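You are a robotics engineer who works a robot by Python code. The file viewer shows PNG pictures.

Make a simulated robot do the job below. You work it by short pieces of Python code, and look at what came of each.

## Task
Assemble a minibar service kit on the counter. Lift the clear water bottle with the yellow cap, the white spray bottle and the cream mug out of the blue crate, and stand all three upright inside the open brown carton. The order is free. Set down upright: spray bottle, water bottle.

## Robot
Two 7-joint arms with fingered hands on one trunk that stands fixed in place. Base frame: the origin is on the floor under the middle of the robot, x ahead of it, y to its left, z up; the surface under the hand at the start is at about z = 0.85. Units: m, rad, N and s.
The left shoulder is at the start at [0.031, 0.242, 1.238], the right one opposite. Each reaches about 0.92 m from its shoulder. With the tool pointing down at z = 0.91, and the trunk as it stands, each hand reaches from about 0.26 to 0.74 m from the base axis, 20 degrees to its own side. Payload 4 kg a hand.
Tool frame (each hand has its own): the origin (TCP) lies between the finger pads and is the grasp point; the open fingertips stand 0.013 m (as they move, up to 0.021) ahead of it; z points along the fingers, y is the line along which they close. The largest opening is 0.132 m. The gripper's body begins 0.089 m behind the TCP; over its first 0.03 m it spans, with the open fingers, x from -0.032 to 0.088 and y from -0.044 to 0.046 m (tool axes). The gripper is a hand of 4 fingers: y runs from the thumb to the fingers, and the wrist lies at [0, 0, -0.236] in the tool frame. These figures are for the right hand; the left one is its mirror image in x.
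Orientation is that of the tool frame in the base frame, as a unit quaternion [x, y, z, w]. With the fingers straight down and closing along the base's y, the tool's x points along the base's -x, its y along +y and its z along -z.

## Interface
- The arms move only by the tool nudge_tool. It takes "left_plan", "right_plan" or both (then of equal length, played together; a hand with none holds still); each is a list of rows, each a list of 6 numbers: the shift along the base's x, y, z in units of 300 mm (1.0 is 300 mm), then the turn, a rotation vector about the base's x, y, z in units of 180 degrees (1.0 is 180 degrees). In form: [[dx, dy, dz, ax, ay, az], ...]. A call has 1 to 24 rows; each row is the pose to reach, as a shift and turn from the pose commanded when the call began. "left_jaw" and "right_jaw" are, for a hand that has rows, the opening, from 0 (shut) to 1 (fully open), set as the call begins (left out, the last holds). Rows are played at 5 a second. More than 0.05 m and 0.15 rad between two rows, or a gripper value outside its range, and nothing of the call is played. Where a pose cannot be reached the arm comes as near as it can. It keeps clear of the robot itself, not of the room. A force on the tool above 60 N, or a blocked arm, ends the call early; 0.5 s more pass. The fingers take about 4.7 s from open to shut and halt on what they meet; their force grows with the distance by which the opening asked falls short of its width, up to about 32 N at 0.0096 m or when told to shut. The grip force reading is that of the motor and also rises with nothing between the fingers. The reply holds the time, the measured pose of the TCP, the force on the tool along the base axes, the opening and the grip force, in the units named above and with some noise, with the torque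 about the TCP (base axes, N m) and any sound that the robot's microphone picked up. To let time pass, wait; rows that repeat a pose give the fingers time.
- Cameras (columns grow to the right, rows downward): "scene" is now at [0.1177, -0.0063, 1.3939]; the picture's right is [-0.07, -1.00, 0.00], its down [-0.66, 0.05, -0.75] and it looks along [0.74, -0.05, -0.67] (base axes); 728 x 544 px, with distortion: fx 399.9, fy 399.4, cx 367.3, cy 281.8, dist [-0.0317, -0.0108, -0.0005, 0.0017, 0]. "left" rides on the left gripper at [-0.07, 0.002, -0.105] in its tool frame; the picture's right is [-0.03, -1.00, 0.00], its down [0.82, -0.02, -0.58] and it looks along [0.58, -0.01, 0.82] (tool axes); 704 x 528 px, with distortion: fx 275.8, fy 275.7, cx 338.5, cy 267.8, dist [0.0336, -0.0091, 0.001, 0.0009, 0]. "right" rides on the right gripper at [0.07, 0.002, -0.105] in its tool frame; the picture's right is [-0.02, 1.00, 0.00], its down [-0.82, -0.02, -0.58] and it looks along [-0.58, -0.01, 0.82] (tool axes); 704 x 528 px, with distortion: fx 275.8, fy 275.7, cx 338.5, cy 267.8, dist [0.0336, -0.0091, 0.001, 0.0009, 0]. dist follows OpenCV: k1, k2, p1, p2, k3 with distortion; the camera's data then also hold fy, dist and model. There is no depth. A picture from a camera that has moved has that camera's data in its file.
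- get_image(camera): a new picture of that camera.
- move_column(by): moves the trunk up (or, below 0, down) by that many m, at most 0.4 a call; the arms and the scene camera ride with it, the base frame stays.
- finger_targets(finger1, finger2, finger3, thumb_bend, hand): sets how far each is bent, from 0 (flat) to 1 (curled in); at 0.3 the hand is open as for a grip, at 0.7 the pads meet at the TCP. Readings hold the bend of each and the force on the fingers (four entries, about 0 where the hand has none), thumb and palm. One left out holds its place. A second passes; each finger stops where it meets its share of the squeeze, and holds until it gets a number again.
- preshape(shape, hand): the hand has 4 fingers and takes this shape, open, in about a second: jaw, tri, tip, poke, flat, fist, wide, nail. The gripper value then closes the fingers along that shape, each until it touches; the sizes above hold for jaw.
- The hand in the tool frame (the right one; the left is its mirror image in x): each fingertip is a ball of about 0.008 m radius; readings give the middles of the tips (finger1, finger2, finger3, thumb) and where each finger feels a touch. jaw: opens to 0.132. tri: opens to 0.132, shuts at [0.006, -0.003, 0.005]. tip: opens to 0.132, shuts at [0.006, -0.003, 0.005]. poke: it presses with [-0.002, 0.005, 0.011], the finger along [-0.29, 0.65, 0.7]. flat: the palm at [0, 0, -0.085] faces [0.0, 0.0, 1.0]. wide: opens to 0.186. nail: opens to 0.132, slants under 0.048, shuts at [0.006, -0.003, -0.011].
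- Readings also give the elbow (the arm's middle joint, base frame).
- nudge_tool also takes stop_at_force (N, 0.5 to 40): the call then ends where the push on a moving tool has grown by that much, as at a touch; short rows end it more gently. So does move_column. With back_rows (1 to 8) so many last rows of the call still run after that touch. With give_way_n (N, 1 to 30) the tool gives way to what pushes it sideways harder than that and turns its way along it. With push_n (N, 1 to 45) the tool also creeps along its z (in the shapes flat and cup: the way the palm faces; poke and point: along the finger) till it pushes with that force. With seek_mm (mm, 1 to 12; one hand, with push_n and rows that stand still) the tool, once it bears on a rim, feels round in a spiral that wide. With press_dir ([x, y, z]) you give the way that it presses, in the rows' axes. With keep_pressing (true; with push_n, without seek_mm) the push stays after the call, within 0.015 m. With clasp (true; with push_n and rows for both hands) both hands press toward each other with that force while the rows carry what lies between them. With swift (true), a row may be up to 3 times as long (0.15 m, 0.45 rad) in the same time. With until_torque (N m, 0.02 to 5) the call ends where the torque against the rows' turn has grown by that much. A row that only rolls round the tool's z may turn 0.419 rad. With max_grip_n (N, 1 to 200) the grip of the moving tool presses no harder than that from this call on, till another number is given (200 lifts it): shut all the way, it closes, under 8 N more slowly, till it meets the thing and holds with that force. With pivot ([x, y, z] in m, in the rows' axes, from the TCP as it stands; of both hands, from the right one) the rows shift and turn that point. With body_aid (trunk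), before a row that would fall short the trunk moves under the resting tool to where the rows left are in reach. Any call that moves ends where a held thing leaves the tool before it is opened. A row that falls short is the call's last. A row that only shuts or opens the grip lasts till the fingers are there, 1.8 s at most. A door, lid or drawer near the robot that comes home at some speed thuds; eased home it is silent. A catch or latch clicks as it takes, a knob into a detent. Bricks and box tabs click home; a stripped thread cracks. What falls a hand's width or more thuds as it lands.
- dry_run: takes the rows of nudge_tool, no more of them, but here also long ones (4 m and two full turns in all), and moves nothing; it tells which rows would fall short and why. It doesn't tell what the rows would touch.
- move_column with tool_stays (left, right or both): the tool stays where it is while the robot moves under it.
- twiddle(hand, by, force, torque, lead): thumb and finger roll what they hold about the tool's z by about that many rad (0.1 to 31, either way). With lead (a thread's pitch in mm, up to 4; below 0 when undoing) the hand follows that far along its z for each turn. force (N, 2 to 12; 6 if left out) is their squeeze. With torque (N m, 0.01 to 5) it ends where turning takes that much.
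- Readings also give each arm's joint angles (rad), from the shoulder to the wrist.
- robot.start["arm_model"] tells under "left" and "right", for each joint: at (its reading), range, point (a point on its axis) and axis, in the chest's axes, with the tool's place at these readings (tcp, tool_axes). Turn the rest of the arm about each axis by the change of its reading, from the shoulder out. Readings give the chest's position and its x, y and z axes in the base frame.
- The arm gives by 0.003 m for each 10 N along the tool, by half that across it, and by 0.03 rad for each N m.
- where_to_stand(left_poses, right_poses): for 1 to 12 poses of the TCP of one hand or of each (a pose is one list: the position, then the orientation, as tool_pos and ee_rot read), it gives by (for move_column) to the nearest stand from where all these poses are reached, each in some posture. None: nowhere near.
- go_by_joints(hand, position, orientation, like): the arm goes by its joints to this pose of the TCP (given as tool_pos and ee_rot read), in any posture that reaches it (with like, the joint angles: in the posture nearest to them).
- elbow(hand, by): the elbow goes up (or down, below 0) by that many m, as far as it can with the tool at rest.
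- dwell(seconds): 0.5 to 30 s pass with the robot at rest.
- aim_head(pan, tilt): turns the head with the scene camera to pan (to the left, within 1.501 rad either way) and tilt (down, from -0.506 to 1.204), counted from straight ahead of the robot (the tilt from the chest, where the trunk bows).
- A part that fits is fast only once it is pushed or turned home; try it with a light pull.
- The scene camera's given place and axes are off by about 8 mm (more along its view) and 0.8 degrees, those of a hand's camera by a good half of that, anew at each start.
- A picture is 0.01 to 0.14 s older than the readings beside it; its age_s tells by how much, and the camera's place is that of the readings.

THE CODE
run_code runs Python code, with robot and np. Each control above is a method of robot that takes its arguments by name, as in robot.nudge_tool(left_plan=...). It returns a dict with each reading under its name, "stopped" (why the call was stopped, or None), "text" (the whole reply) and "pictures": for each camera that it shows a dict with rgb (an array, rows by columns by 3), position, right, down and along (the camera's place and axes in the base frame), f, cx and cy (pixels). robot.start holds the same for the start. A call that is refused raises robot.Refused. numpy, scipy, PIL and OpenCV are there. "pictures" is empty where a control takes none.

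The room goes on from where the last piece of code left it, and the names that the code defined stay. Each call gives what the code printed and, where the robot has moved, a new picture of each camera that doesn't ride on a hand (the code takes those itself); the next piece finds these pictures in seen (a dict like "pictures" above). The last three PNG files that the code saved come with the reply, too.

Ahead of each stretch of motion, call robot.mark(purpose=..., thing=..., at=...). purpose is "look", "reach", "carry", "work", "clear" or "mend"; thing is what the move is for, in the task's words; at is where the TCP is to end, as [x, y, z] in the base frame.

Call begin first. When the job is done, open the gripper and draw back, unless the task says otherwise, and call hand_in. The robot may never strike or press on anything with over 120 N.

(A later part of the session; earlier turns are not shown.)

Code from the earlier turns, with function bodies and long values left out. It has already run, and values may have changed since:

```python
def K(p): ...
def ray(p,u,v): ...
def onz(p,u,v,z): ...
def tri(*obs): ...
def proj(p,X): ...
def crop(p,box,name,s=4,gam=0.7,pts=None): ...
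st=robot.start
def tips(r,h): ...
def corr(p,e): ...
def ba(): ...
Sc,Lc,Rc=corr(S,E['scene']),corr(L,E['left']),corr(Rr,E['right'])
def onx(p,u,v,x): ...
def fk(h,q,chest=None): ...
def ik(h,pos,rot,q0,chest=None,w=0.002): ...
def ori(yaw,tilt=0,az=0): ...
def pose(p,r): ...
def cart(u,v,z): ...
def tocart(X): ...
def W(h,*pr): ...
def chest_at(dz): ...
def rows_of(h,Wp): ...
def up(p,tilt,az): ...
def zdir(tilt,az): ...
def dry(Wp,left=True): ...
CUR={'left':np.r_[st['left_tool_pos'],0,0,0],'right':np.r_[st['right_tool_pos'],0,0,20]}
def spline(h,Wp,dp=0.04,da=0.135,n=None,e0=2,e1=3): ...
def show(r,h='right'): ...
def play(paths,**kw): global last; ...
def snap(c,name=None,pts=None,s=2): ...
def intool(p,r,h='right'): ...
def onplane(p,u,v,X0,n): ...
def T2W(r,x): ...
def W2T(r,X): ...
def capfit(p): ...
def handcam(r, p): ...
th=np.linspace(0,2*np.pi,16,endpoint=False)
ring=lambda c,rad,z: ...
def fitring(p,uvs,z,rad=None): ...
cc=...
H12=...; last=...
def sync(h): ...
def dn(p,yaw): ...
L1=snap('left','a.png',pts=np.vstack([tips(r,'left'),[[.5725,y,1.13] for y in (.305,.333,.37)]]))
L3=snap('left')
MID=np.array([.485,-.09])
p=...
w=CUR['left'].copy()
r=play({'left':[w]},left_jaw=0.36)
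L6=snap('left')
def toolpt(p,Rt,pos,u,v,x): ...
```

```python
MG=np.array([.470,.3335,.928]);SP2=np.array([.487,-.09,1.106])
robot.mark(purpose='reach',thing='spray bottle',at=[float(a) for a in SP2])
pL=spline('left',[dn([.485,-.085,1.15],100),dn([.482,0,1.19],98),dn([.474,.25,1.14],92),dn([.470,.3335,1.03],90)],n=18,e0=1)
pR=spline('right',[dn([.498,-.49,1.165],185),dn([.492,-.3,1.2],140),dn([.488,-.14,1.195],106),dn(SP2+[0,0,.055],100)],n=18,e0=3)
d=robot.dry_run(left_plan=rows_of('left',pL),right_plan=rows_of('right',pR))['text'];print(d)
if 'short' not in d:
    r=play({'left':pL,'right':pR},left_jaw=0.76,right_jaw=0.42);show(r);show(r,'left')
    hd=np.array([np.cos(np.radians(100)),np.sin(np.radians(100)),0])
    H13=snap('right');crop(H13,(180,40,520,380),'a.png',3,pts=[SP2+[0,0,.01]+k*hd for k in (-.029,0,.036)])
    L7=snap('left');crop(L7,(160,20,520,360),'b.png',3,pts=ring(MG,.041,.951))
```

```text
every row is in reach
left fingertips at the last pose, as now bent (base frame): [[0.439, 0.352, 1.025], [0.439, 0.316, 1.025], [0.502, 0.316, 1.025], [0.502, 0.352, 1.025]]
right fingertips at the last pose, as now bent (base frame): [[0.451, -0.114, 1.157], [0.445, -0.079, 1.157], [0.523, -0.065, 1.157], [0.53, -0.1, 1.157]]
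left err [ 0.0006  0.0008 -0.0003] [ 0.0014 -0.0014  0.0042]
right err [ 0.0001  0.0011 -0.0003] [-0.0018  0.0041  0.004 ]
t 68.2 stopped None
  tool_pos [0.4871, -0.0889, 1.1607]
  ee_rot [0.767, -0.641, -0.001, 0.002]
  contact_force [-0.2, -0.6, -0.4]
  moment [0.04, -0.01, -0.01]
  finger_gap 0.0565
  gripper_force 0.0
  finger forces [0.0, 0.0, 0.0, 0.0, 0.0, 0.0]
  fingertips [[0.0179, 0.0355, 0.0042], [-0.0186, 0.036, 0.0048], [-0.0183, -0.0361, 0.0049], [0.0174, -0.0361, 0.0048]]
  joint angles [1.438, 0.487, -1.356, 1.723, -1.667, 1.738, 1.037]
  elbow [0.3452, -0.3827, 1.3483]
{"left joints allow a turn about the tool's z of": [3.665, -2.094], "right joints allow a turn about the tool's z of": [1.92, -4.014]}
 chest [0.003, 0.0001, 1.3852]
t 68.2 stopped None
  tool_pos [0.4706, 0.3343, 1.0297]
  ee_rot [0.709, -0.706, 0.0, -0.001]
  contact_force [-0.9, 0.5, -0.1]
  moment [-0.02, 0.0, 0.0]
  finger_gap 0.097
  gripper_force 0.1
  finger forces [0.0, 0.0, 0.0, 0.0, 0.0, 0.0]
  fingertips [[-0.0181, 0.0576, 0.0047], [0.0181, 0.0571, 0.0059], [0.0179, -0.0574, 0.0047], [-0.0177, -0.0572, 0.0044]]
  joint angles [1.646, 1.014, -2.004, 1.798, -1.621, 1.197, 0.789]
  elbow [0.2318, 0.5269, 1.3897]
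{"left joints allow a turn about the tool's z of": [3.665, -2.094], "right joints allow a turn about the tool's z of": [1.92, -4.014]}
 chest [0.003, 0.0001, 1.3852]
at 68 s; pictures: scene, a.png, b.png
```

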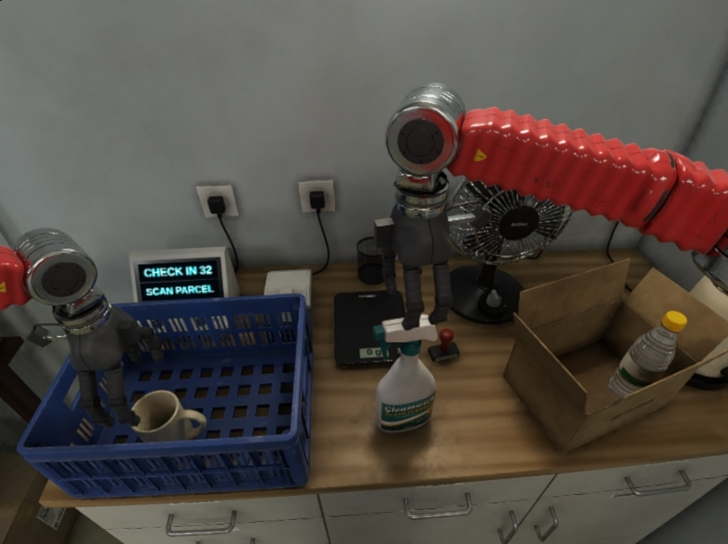

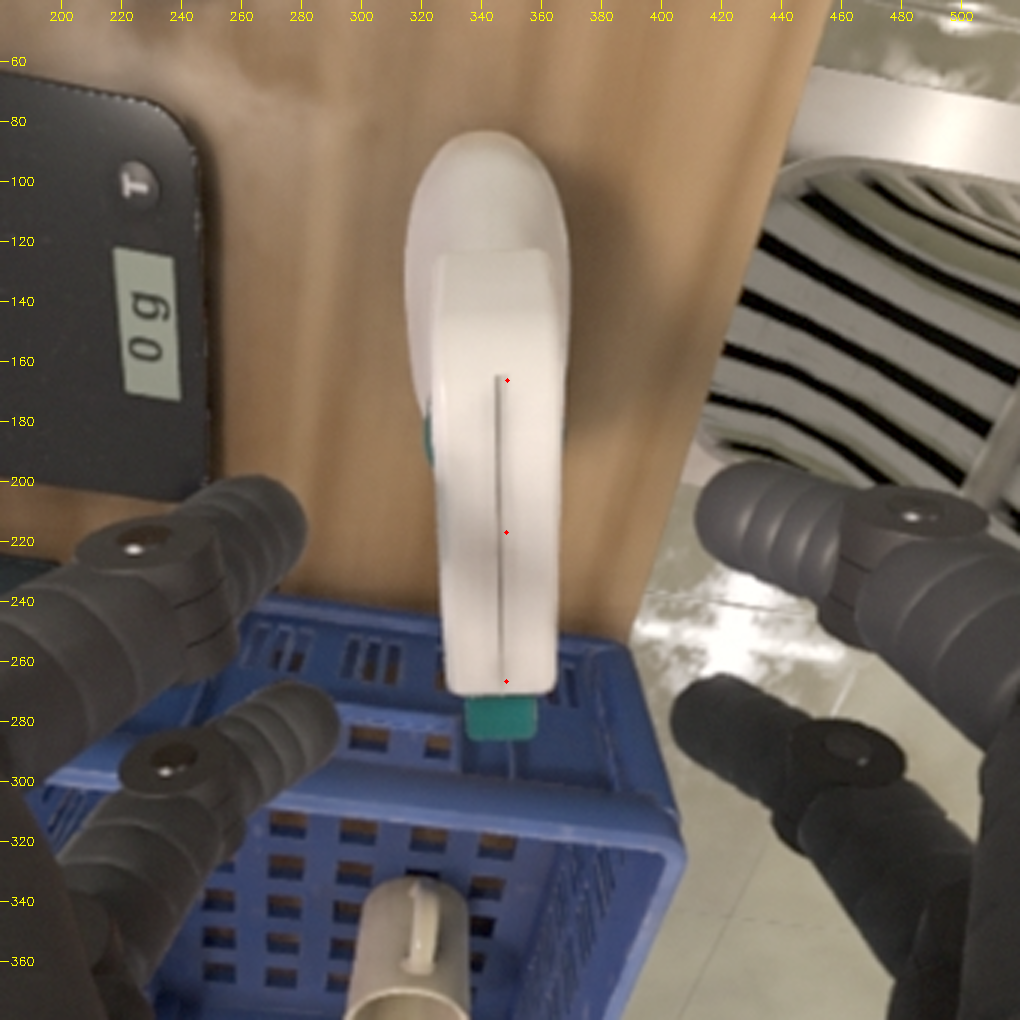

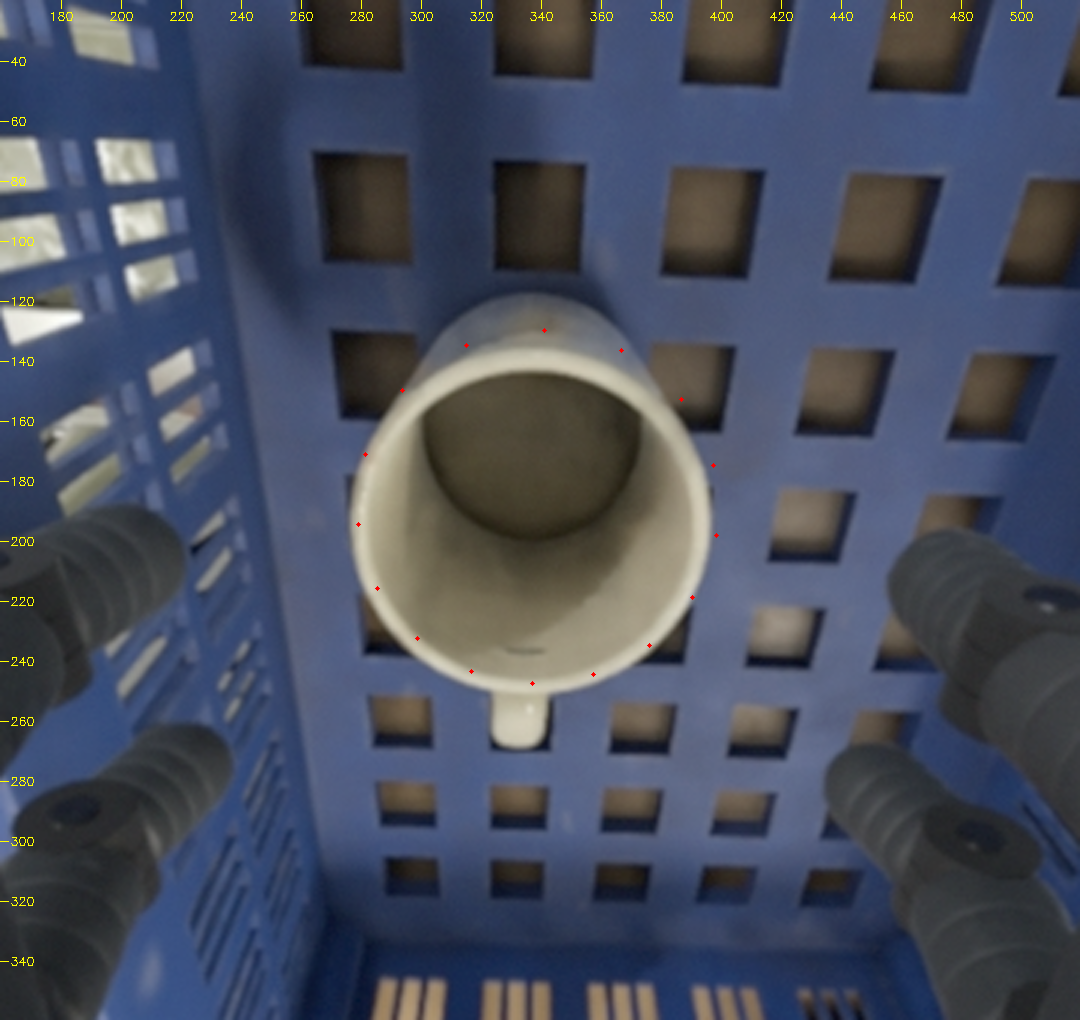

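```python
SP2=np.array([.488,-.0895,1.106])
r=play({'right':spline('right',[dn(SP2,100.5)],dp=.025,e0=1,e1=2)},right_jaw=0.33)
r=play({'right':[CUR['right'].copy()]*2},right_jaw=0.0,max_grip_n=28);show(r)
H14=snap('right');crop(H14,(200,60,480,380),'a.png',2)
SD=cart(.183,.129,1.109)
pth=spline('right',[dn([.49,-.10,1.19],101),dn([.505,-.165,1.33],102),dn([.535,-.31,1.365],105),dn(cart(.165,.124,1.345),107),dn(cart(.183,.129,1.255),107)],dp=.04,e0=3,e1=3)
print(np.array([tocart(w[:3])-[0,0,.256] for w in pth]))
print(robot.dry_run(right_plan=rows_of('right',pth))['text'])
e=capfit(H12);print('water',tocart(onz(H12,345,194,1.067)))
```

```text
right err [-0.0009  0.0001  0.0002] [ 0.001   0.0044 -0.0048]
right err [0.0007 0.0001 0.0001] [ 0.0026  0.0031 -0.0035]
t 71.9 stopped None
  tool_pos [0.4887, -0.0894, 1.1061]
  ee_rot [0.768, -0.641, -0.002, 0.0]
  contact_force [-0.4, 0.5, -0.8]
  moment [-0.02, 0.03, 0.07]
  finger_gap 0.0196
  gripper_force 28.1
  finger forces [25.7, 24.4, 23.8, 0.1, 26.4, 0.1]
  fingertips [[0.0179, 0.0173, 0.0049], [-0.0183, 0.018, 0.0036], [-0.0189, -0.0168, 0.0039], [0.0192, -0.0162, 0.0045]]
  joint angles [1.36, 0.49, -1.405, 1.712, -1.749, 1.658, 1.018]
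  elbow [0.342, -0.3828, 1.3219]
{'left_mean force': [-0.16, 0.09, 0.0], 'right_mean force': [-0.06, 0.08, 0.14], 'right_touch': [[0.0182, 0.0133, 0.0041], [-0.0177, 0.0125, 0.0042], [-0.0181, -0.0114, 0.0039], [0.019, -0.012, 0.0041]], "right joints allow a turn about the tool's z of": [2.094, -4.014]}
 chest [0.0032, 0.0, 1.3852]
[[-0.2363  0.1705  0.8599]
 [-0.2347  0.1703  0.8795]
 [-0.2306  0.1699  0.9088]
 [-0.2231  0.1691  0.9475]
 [-0.2122  0.1683  0.9854]
 [-0.1977  0.1673  1.0221]
 [-0.1779  0.1659  1.0561]
 [-0.1475  0.1635  1.0804]
 [-0.1106  0.1604  1.0938]
 [-0.0723  0.1569  1.1028]
 [-0.0335  0.1528  1.1081]
 [ 0.0057  0.1479  1.1088]
 [ 0.0446  0.1416  1.1074]
 [ 0.0834  0.135   1.1047]
 [ 0.1221  0.1285  1.1003]
 [ 0.1602  0.1238  1.0916]
 [ 0.1768  0.1258  1.0577]
 [ 0.1811  0.1272  1.0285]
 [ 0.1826  0.1283  1.0088]
 [ 0.183   0.129   0.999 ]]
every row is in reach
right fingertips at the last pose, as now bent (base frame): [[0.562, -0.525, 1.251], [0.55, -0.491, 1.252], [0.582, -0.481, 1.252], [0.593, -0.516, 1.252]]
water [0.1959 0.0516 1.067 ]
at 72 s; pictures: scene, a.png
```

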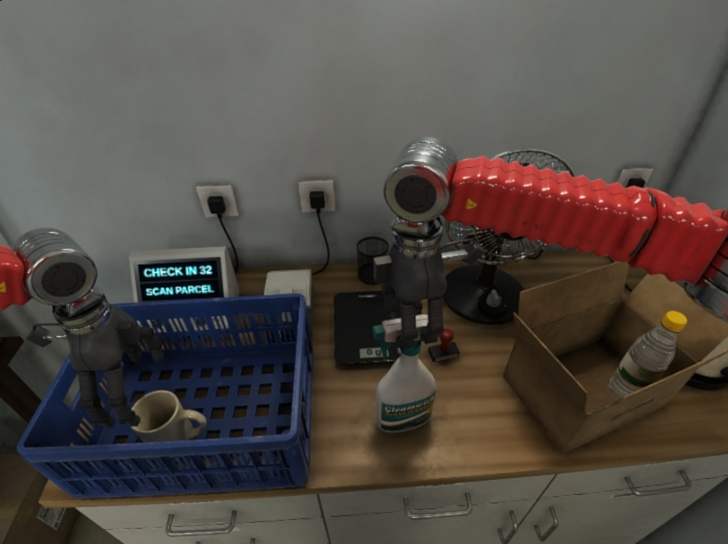

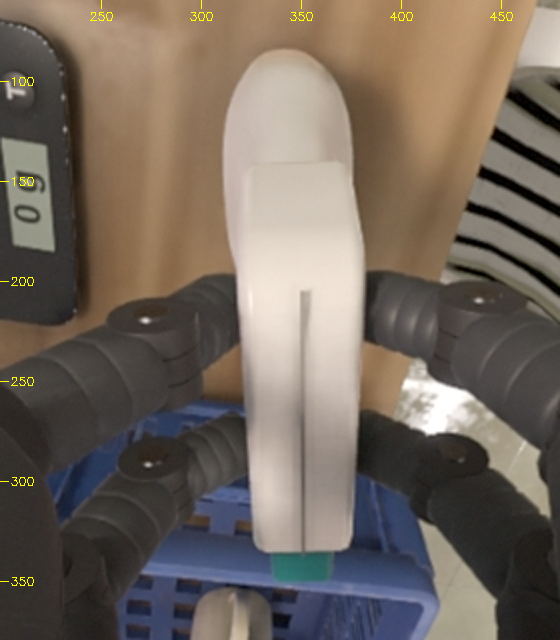

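```python
robot.mark(purpose='carry',thing='spray bottle',at=[float(a) for a in SD])
r=play({'right':pth});show(r)
ell=lambda u,v,z:np.array([cart(u+.056*np.cos(t),v+.029*np.sin(t),z) for t in th])
H15=snap('right','a.png',pts=np.vstack([cc,ell(.183,.129,1.11)]))
S15=snap('scene');crop(S15,(490,150,728,460),'b.png',3,pts=np.vstack([cc,ell(.183,.129,1.0)]))
```

```text
right err [0.0015 0.0018 0.0005] [-0.0016  0.0012  0.0027]
t 77.0 stopped None
  tool_pos [0.5738, -0.5009, 1.2555]
  ee_rot [0.805, -0.594, 0.0, 0.001]
  contact_force [0.8, 0.5, -8.3]
  moment [0.06, -0.01, -0.01]
  finger_gap 0.0195
  gripper_force 27.9
  finger forces [25.7, 24.3, 24.2, 0.0, 25.8, 0.0]
  fingertips [[0.0179, 0.0173, 0.0049], [-0.0183, 0.018, 0.0036], [-0.0173, -0.0159, 0.0056], [0.0192, -0.0162, 0.0045]]
  joint angles [1.878, 0.937, -1.777, 1.066, -1.436, 1.691, -0.178]
  elbow [0.2504, -0.5105, 1.4507]
{'right_touch': [[0.0188, 0.0128, 0.0053], [-0.0183, 0.0129, 0.0035], [-0.0175, -0.0111, 0.0052], [0.0183, -0.0109, 0.0036]], "right joints allow a turn about the tool's z of": [3.142, -2.793]}
 chest [0.0035, -0.0007, 1.3867]
at 77 s; pictures: scene, a.png, b.png
```

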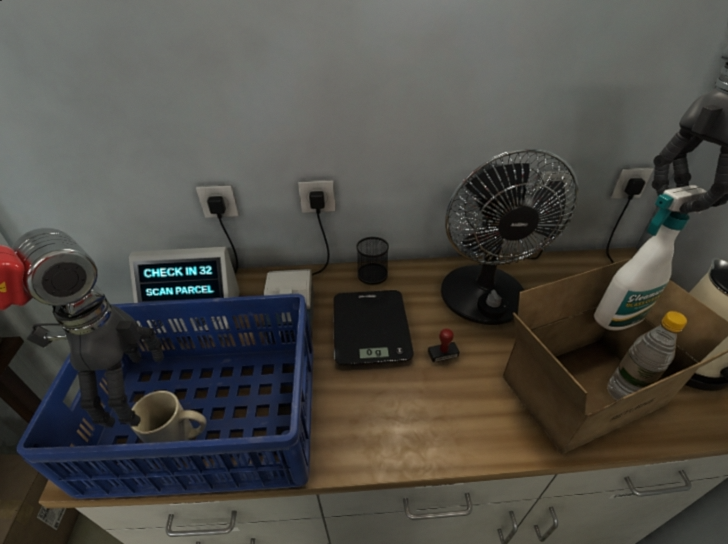

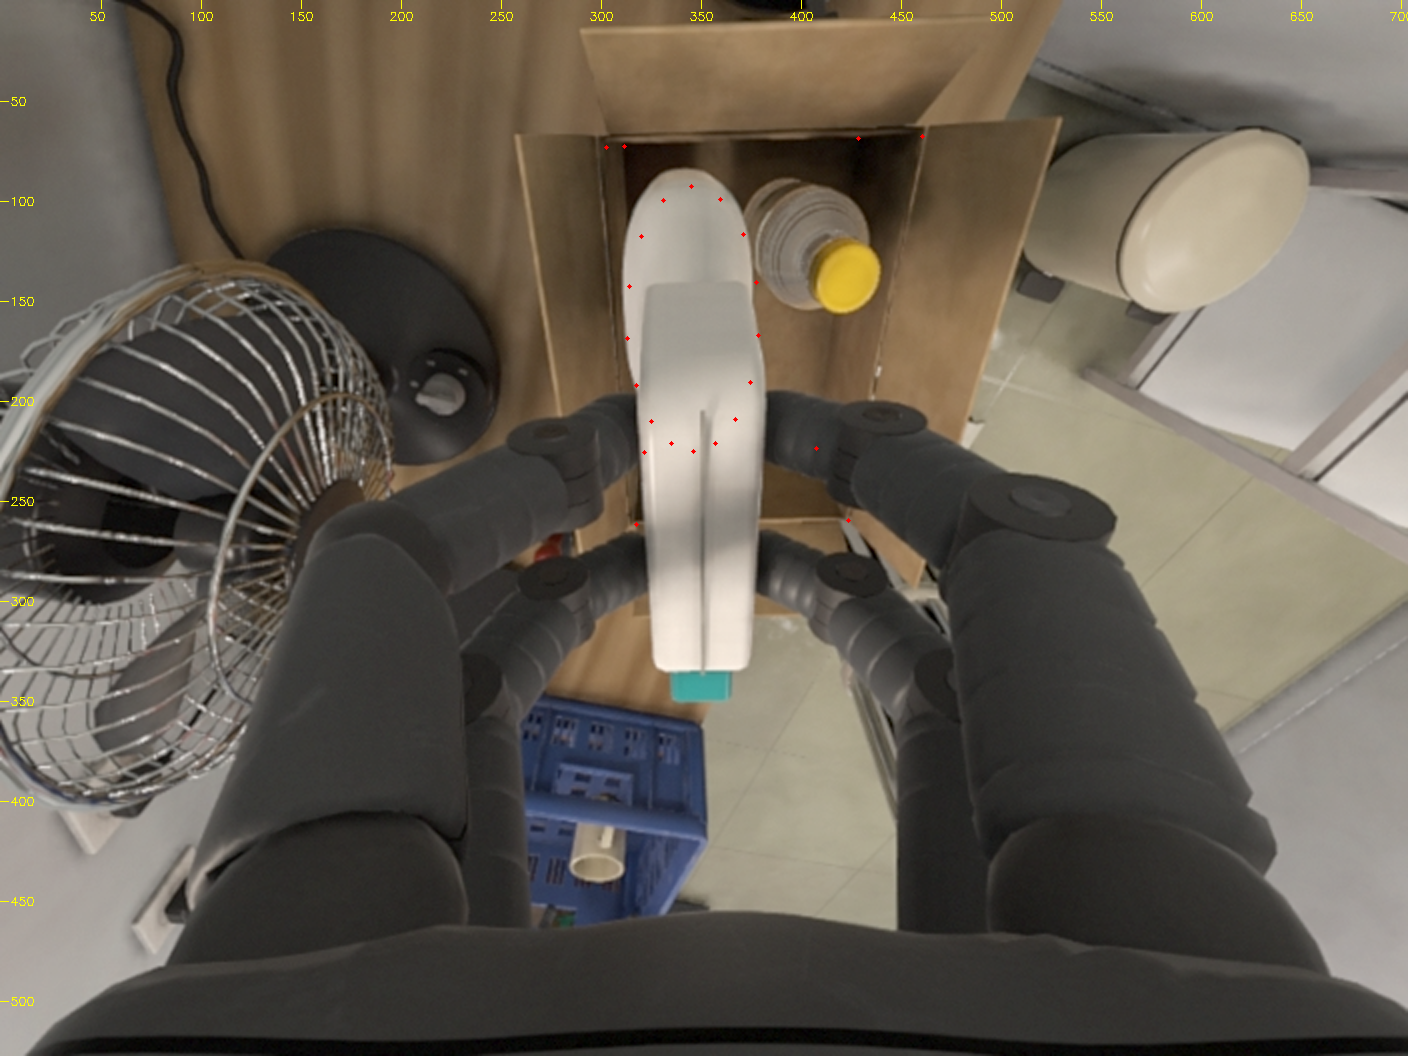

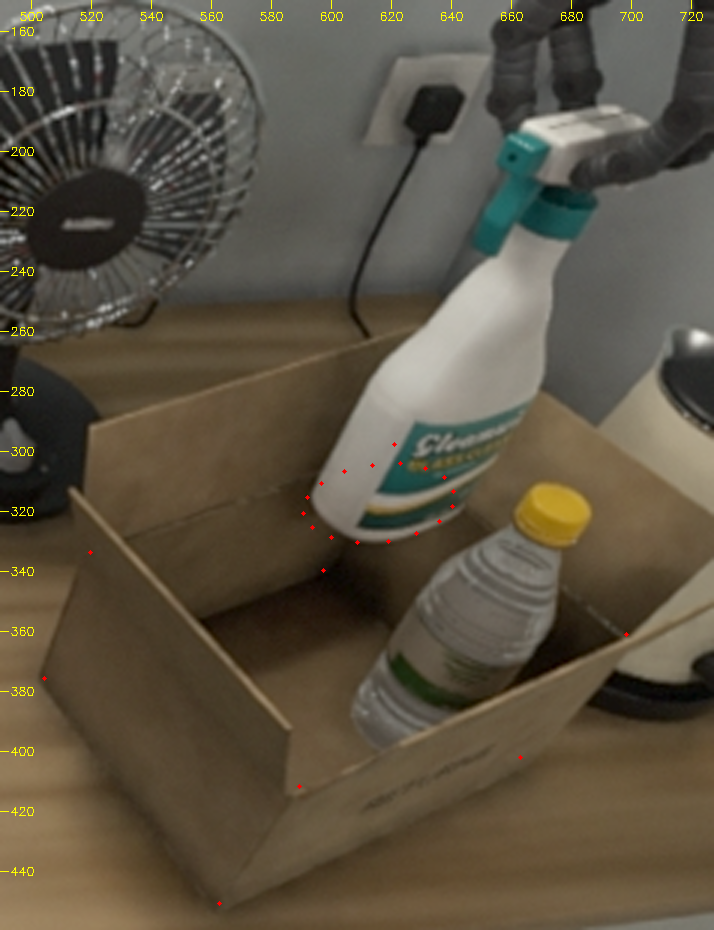

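```python
r=play({'right':spline('right',[dn(cart(.181,.128,1.12),107)],dp=.032,e0=1,e1=2)});print(r['right_contact_force'],r['right_moment'])
if not r['stopped'] and r['right_contact_force'][2]<-5:
    r=play({'right':[dn(cart(.181,.128,z),107) for z in np.arange(1.117,1.095,-.003)]},stop_at_force=7)
show(r)
H16=snap('right','a.png',s=1)
print(fitring(L7,[(276.5,192),(292,152),(337,135.5),(380,153),(396.5,192),(380,234),(336,250.5),(295,234)],.952),fitring(L7,[(276.5,192),(292,152),(337,135.5),(380,153),(396.5,192),(380,234),(336,250.5),(295,234)],.956))
```

```text
right err [ 0.      0.0005 -0.0005] [-0.0016  0.0012  0.0027]
[0.1, 0.4, -8.0] [0.04, 0.05, 0.03]
right err [0. 0. 0.] [-0.0016  0.0012  0.0027]
t 80.3 stopped stopped in row 6 (right hand): the force on the tool changed by as much as was asked; the commanded pose now lies on the row's line, as far along as the tool got
  tool_pos [0.5693, -0.5013, 1.1106]
  ee_rot [0.805, -0.594, 0.0, 0.001]
  contact_force [-0.9, 0.6, -5.2]
  moment [0.03, 0.03, -0.02]
  finger_gap 0.0194
  gripper_force 28.4
  finger forces [26.0, 24.6, 24.2, 0.1, 26.2, 0.1]
  fingertips [[0.0179, 0.0173, 0.0049], [-0.0183, 0.018, 0.0036], [-0.0173, -0.0159, 0.0056], [0.0192, -0.0162, 0.0045]]
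  joint angles [1.63, 0.974, -1.789, 1.133, -1.47, 1.429, -0.148]
  elbow [0.2451, -0.5168, 1.3931]
{'right_touch': [[0.0182, 0.0132, 0.0059], [-0.0181, 0.0127, 0.0043], [-0.0183, -0.0113, 0.0042], [0.0194, -0.0113, 0.0045]], "right joints allow a turn about the tool's z of": [3.142, -2.793], 'stopped in row 6 (right hand)': "the force on the tool changed by as much as was asked; the commanded pose now lies on the row's line, as far along as the tool got"}
 chest [0.0031, -0.0004, 1.3867]
[0.4686 0.3309 0.041 ] [0.4686 0.3325 0.0401]
at 80 s; pictures: scene, a.png
```

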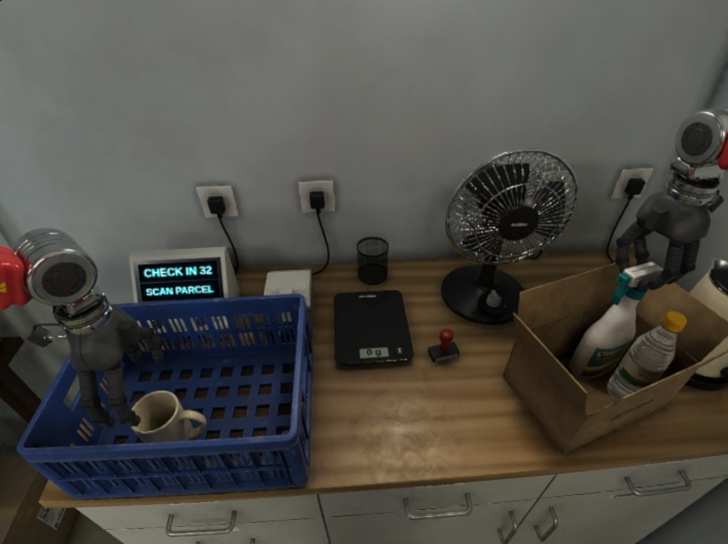

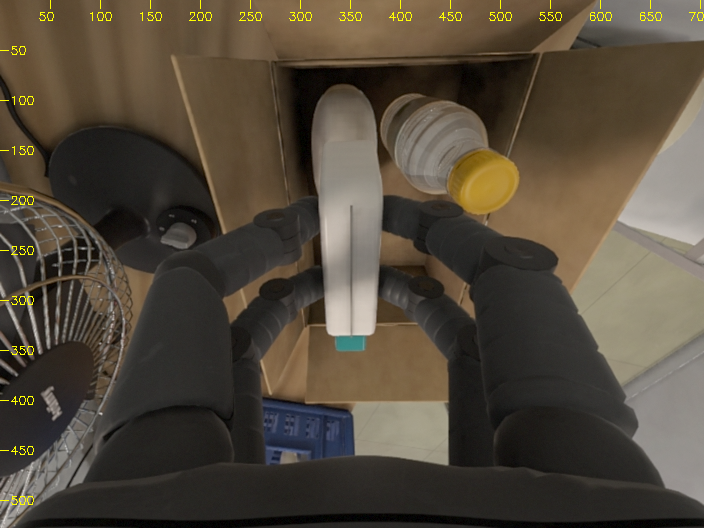

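```python
Rw=cart(.17,.11,1.20)
robot.mark(purpose='clear',thing='spray bottle',at=[float(a) for a in Rw])
w=CUR['right'].copy();w[2]-=.001
r=play({'right':[w]},right_jaw=0.36);print(r['right_finger forces'],r['right_finger_gap'],r['right_contact_force'])
assert r['right_finger_gap']>0.04 and max(r['right_finger forces'])<.5
r=play({'right':spline('right',[dn(cart(.181,.128,1.155),107),dn(Rw,107)],dp=.03,e0=1,e1=2)},right_jaw=0.6)
MG=np.array([.4683,.331,.929])
robot.mark(purpose='reach',thing='mug',at=[float(a) for a in MG])
r=play({'left':spline('left',[dn(MG+[0,0,.05],90),dn(MG,90)],dp=.03,e0=1,e1=2)});show(r,'left')
L8=snap('left');crop(L8,(160,100,520,420),'a.png',3,pts=ring(r['left_tool_pos'],.0405,.954))
H17=snap('right','b.png',s=1)
```

```text
right err [ 0.0025  0.0017 -0.0002] [-0.0032  0.0024  0.0015]
[0.0, 0.0, 0.0, 0.0, 0.0, 0.0] 0.0476 [-0.1, -0.1, -0.4]
right err [ 0.001  -0.      0.0001] [-0.0012 -0.0016  0.0015]
left err [ 0.0019  0.001  -0.0004] [ 0.0014 -0.0014  0.0057]
t 86.0 stopped None
  tool_pos [0.4702, 0.332, 0.9286]
  ee_rot [0.709, -0.705, 0.0, -0.001]
  contact_force [0.7, -0.1, 0.3]
  moment [0.02, 0.03, 0.04]
  finger_gap 0.1003
  gripper_force 0.1
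  finger forces [0.0, 0.1, 0.6, 0.0, 0.0, 0.0]
  fingertips [[-0.0181, 0.0576, 0.0047], [0.0182, 0.0586, 0.0058], [0.0179, -0.0574, 0.0047], [-0.0177, -0.0572, 0.0044]]
  joint angles [1.456, 0.915, -2.049, 1.656, -1.714, 1.007, 0.805]
  elbow [0.2561, 0.5073, 1.3473]
{'left_touch': [None, None, [0.0242, -0.0541, 0.0051], None], "left joints allow a turn about the tool's z of": [3.665, -2.094]}
 chest [0.0027, -0.0002, 1.3877]
at 86 s; pictures: scene, a.png, b.png
```

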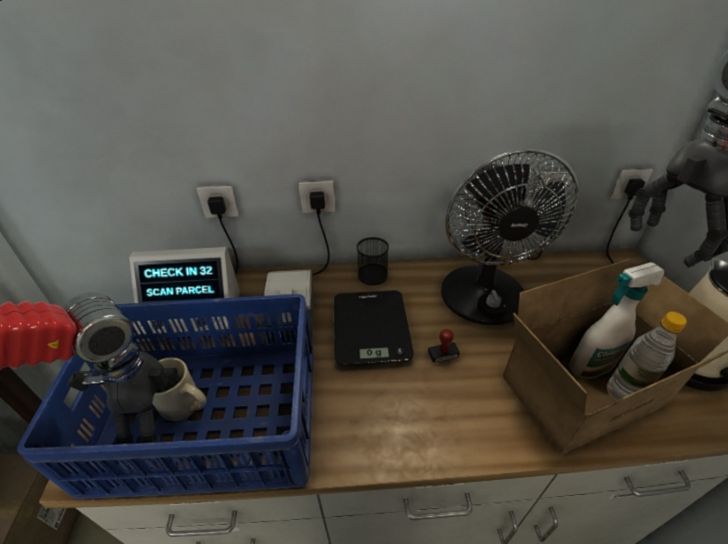

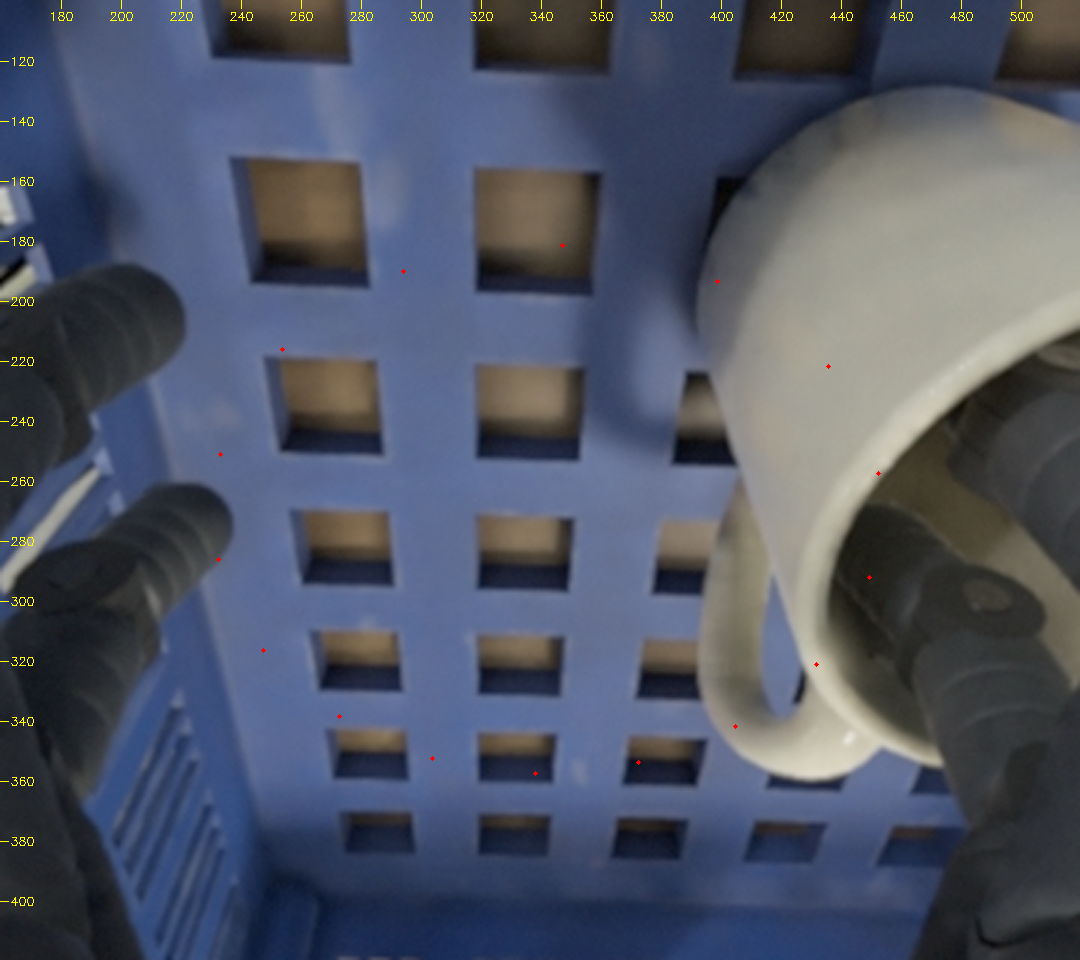

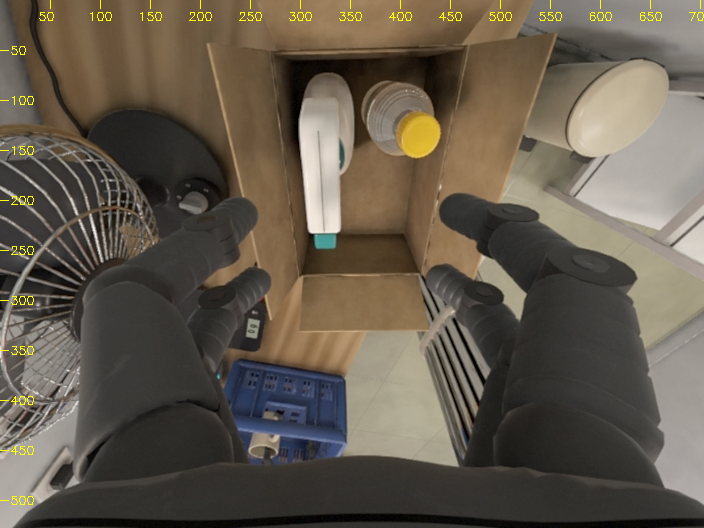

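```python
print(last['text'][:1500])
L9=snap('left','a.png');S18=snap('scene');crop(S18,(60,290,260,470),'b.png',5)
```

```text
time_s: 86.0
left_tool_pos: [0.4702, 0.332, 0.9286]
left_ee_rot: [0.709, -0.705, 0.0, -0.001]
left_contact_force: [0.7, -0.1, 0.3]
left_moment: [0.02, 0.03, 0.04]
left_finger_gap: 0.1003
left_gripper_force: 0.1
left_shape: jaw
left_bend: [0.4, 0.4, 0.4, 0.4]
left_finger forces: [0.0, 0.1, 0.6, 0.0, 0.0, 0.0]
left_fingertips: [[-0.0181, 0.0576, 0.0047], [0.0182, 0.0586, 0.0058], [0.0179, -0.0574, 0.0047], [-0.0177, -0.0572, 0.0044]]
left_touch: [-, -, [0.0242, -0.0541, 0.0051], -]
left_joint angles: [1.456, 0.915, -2.049, 1.656, -1.714, 1.007, 0.805]
left_elbow: [0.2561, 0.5073, 1.3473]
right_tool_pos: [0.5523, -0.4961, 1.2011]
right_ee_rot: [0.805, -0.594, 0.0, 0.0]
right_contact_force: [0.1, -0.3, 0.2]
right_moment: [-0.01, 0.01, -0.01]
right_finger_gap: 0.0776
right_gripper_force: 0.1
right_shape: jaw
right_bend: [0.46, 0.46, 0.46, 0.47]
right_finger forces: [0.1, 0.1, 0.0, 0.0, 0.0, 0.0]
right_fingertips: [[0.0181, 0.0466, 0.005], [-0.0185, 0.0472, 0.0048], [-0.0181, -0.0473, 0.0051], [0.0188, -0.047, 0.0046]]
right_joint angles: [1.775, 1.035, -1.74, 1.244, -1.478, 1.606, -0.094]
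right_elbow: [0.2248, -0.5308, 1.4257]
left joints allow a turn about the tool's z of: [3.665, -2.094]
trunk travel left (down, up): [-0.613, 0.142]
chest position: [0.0027, -0.0002, 1.3877]
chest axes: [[1.0, 0.0, -0.0065], [0.0, 1.0, 0.0], [0.0065, 0.0, 1.0]]
head pan, tilt: [-0.068, 0.728]
at 86 s; pictures: a.png, b.png
```

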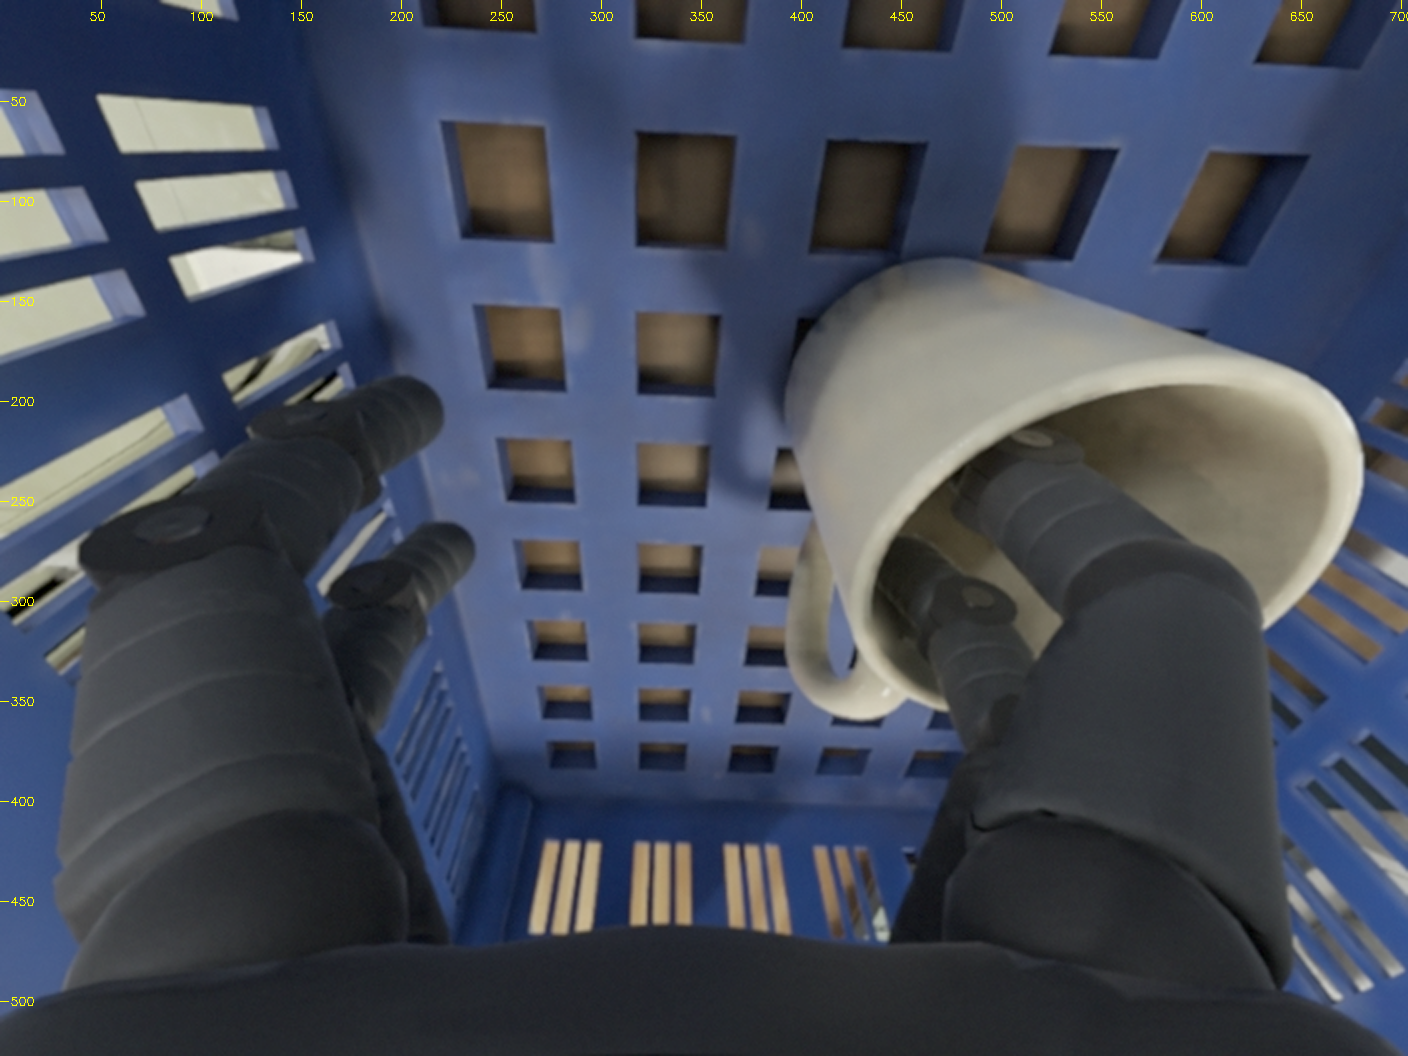

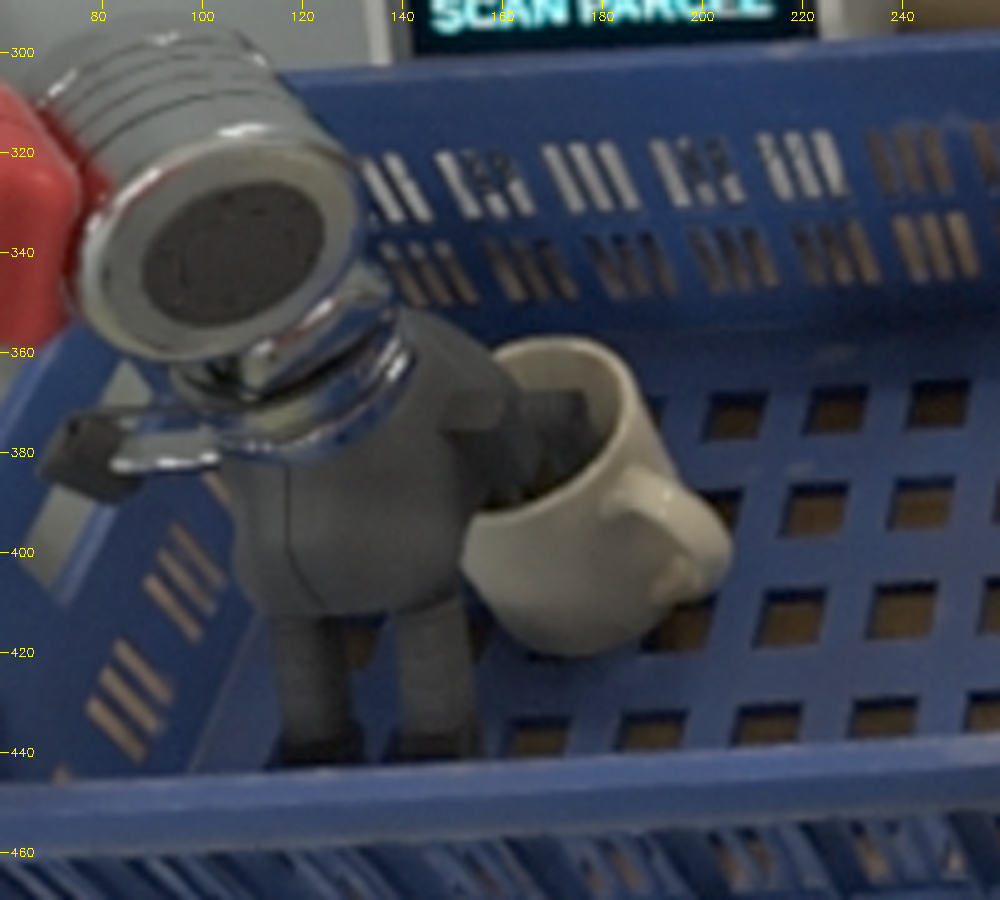

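```python
uvr=[(426,310),(440,268),(480,225),(530,193),(590,177),(645,187),(680,230),(668,275),(640,308),(445,345),(470,354)]
for z in (.951,.954,.957): print(z,fitring(L9,uvr,z),fitring(S18,[(160,359),(172,356.5),(184,361),(187,370),(182,382),(170,391),(156,394)],z))
print('base',fitring(L9,[(392,200),(400,170),(430,140),(470,128)],.868),fitring(S18,[(163,417),(175,420.5),(188,416)],.866))
print('handle',tri((L9,425,352),(S18,194,391)),onz(L9,428,350,.943),onz(L9,447,345,.941),onz(S18,186,388,.94),onz(S18,205,401,.915))
```

```text
0.951 [0.5467 0.3317 0.0426] [0.548  0.3397 0.0412]
0.954 [0.5438 0.3341 0.041 ] [0.5457 0.338  0.041 ]
0.957 [0.5409 0.3365 0.0395] [0.5434 0.3363 0.0408]
base [0.5381 0.339  0.0362] [0.5427 0.337  0.0381]
handle (array([0.5158, 0.2805, 0.9411]), [0.0, 0.0]) [0.516  0.2846 0.943 ] [0.5258 0.2864 0.941 ] [0.524  0.2971 0.94  ] [0.511  0.2673 0.915 ]
at 86 s; pictures: none, as the robot has not moved
```

```python
MG=np.array([.541,.335,.929])
robot.mark(purpose='mend',thing='mug',at=[float(a) for a in MG])
r=play({'left':spline('left',[dn([.476,.333,.942],90),dn([.482,.334,.975],89),dn([.51,.335,1.0],79),dn([.541,.335,.99],68)],dp=.025,e0=1,e1=2)});show(r,'left')
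L10=snap('left');crop(L10,(160,60,520,400),'a.png',3,pts=ring(r['left_tool_pos'],.0405,.954))
```

```text
left err [ 0.0004  0.0012 -0.0003] [-0.005  -0.0034  0.0069]
t 88.1 stopped None
  tool_pos [0.5414, 0.3362, 0.9897]
  ee_rot [-0.562, 0.827, -0.003, 0.0]
  contact_force [-0.2, -0.2, -0.5]
  moment [0.01, 0.03, 0.0]
  finger_gap 0.1003
  gripper_force 0.1
  finger forces [0.0, 0.0, 0.1, 0.0, 0.1, 0.0]
  fingertips [[-0.0181, 0.0576, 0.0047], [0.0182, 0.0586, 0.0058], [0.0179, -0.0574, 0.0047], [-0.0177, -0.0572, 0.0044]]
  joint angles [1.522, 0.833, -1.953, 1.449, -1.557, 1.141, 0.243]
  elbow [0.2774, 0.484, 1.3638]
{"left joints allow a turn about the tool's z of": [3.142, -2.793]}
 chest [0.0025, -0.0003, 1.3877]
at 88 s; pictures: scene, a.png
```

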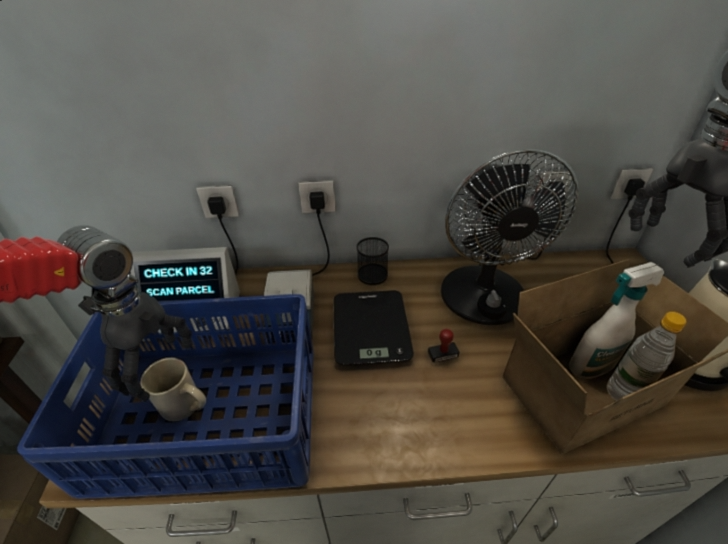

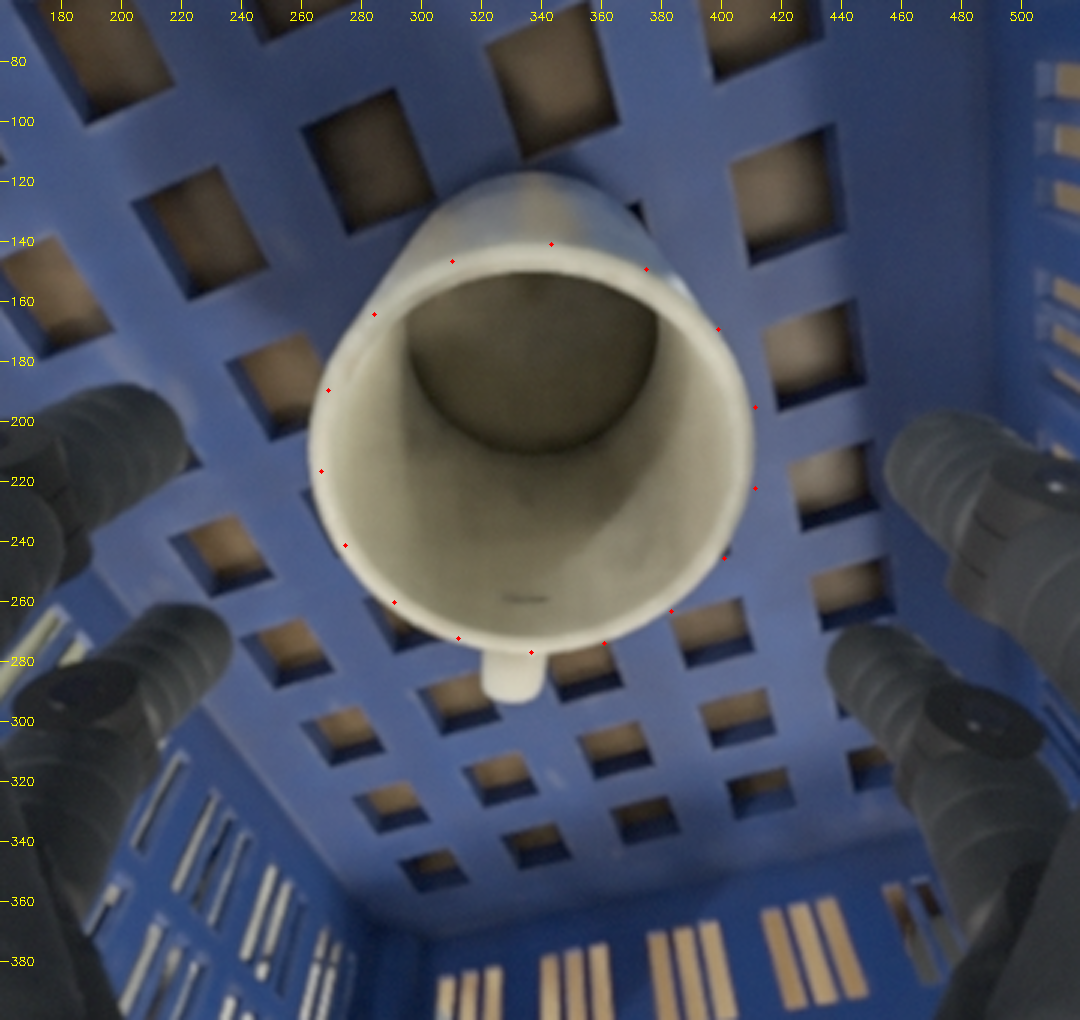

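```python
MG=np.array([.540,.3353,.929])
robot.mark(purpose='reach',thing='mug',at=[float(a) for a in MG])
r=play({'left':spline('left',[dn(MG,68)],dp=.025,e0=1,e1=2)});show(r,'left')
L10=snap('left');crop(L10,(160,100,520,420),'a.png',2,pts=ring(r['left_tool_pos'],.0405,.954))
```

```text
left err [-0.0003  0.0006 -0.0013] [-0.005  -0.0034  0.0069]
t 89.3 stopped None
  tool_pos [0.5397, 0.3359, 0.9277]
  ee_rot [-0.562, 0.827, -0.003, 0.0]
  contact_force [-0.6, 0.0, -0.9]
  moment [0.02, 0.02, -0.01]
  finger_gap 0.1003
  gripper_force 0.0
  finger forces [0.1, 0.1, 0.0, 0.0, 0.0, 0.1]
  fingertips [[-0.0181, 0.0576, 0.0047], [0.0182, 0.0586, 0.0058], [0.0179, -0.0574, 0.0047], [-0.0177, -0.0572, 0.0044]]
  joint angles [1.422, 0.771, -1.993, 1.346, -1.564, 1.025, 0.216]
  elbow [0.2883, 0.469, 1.3349]
{"left joints allow a turn about the tool's z of": [3.142, -2.793]}
 chest [0.0025, -0.0002, 1.3879]
at 89 s; pictures: scene, a.png
```

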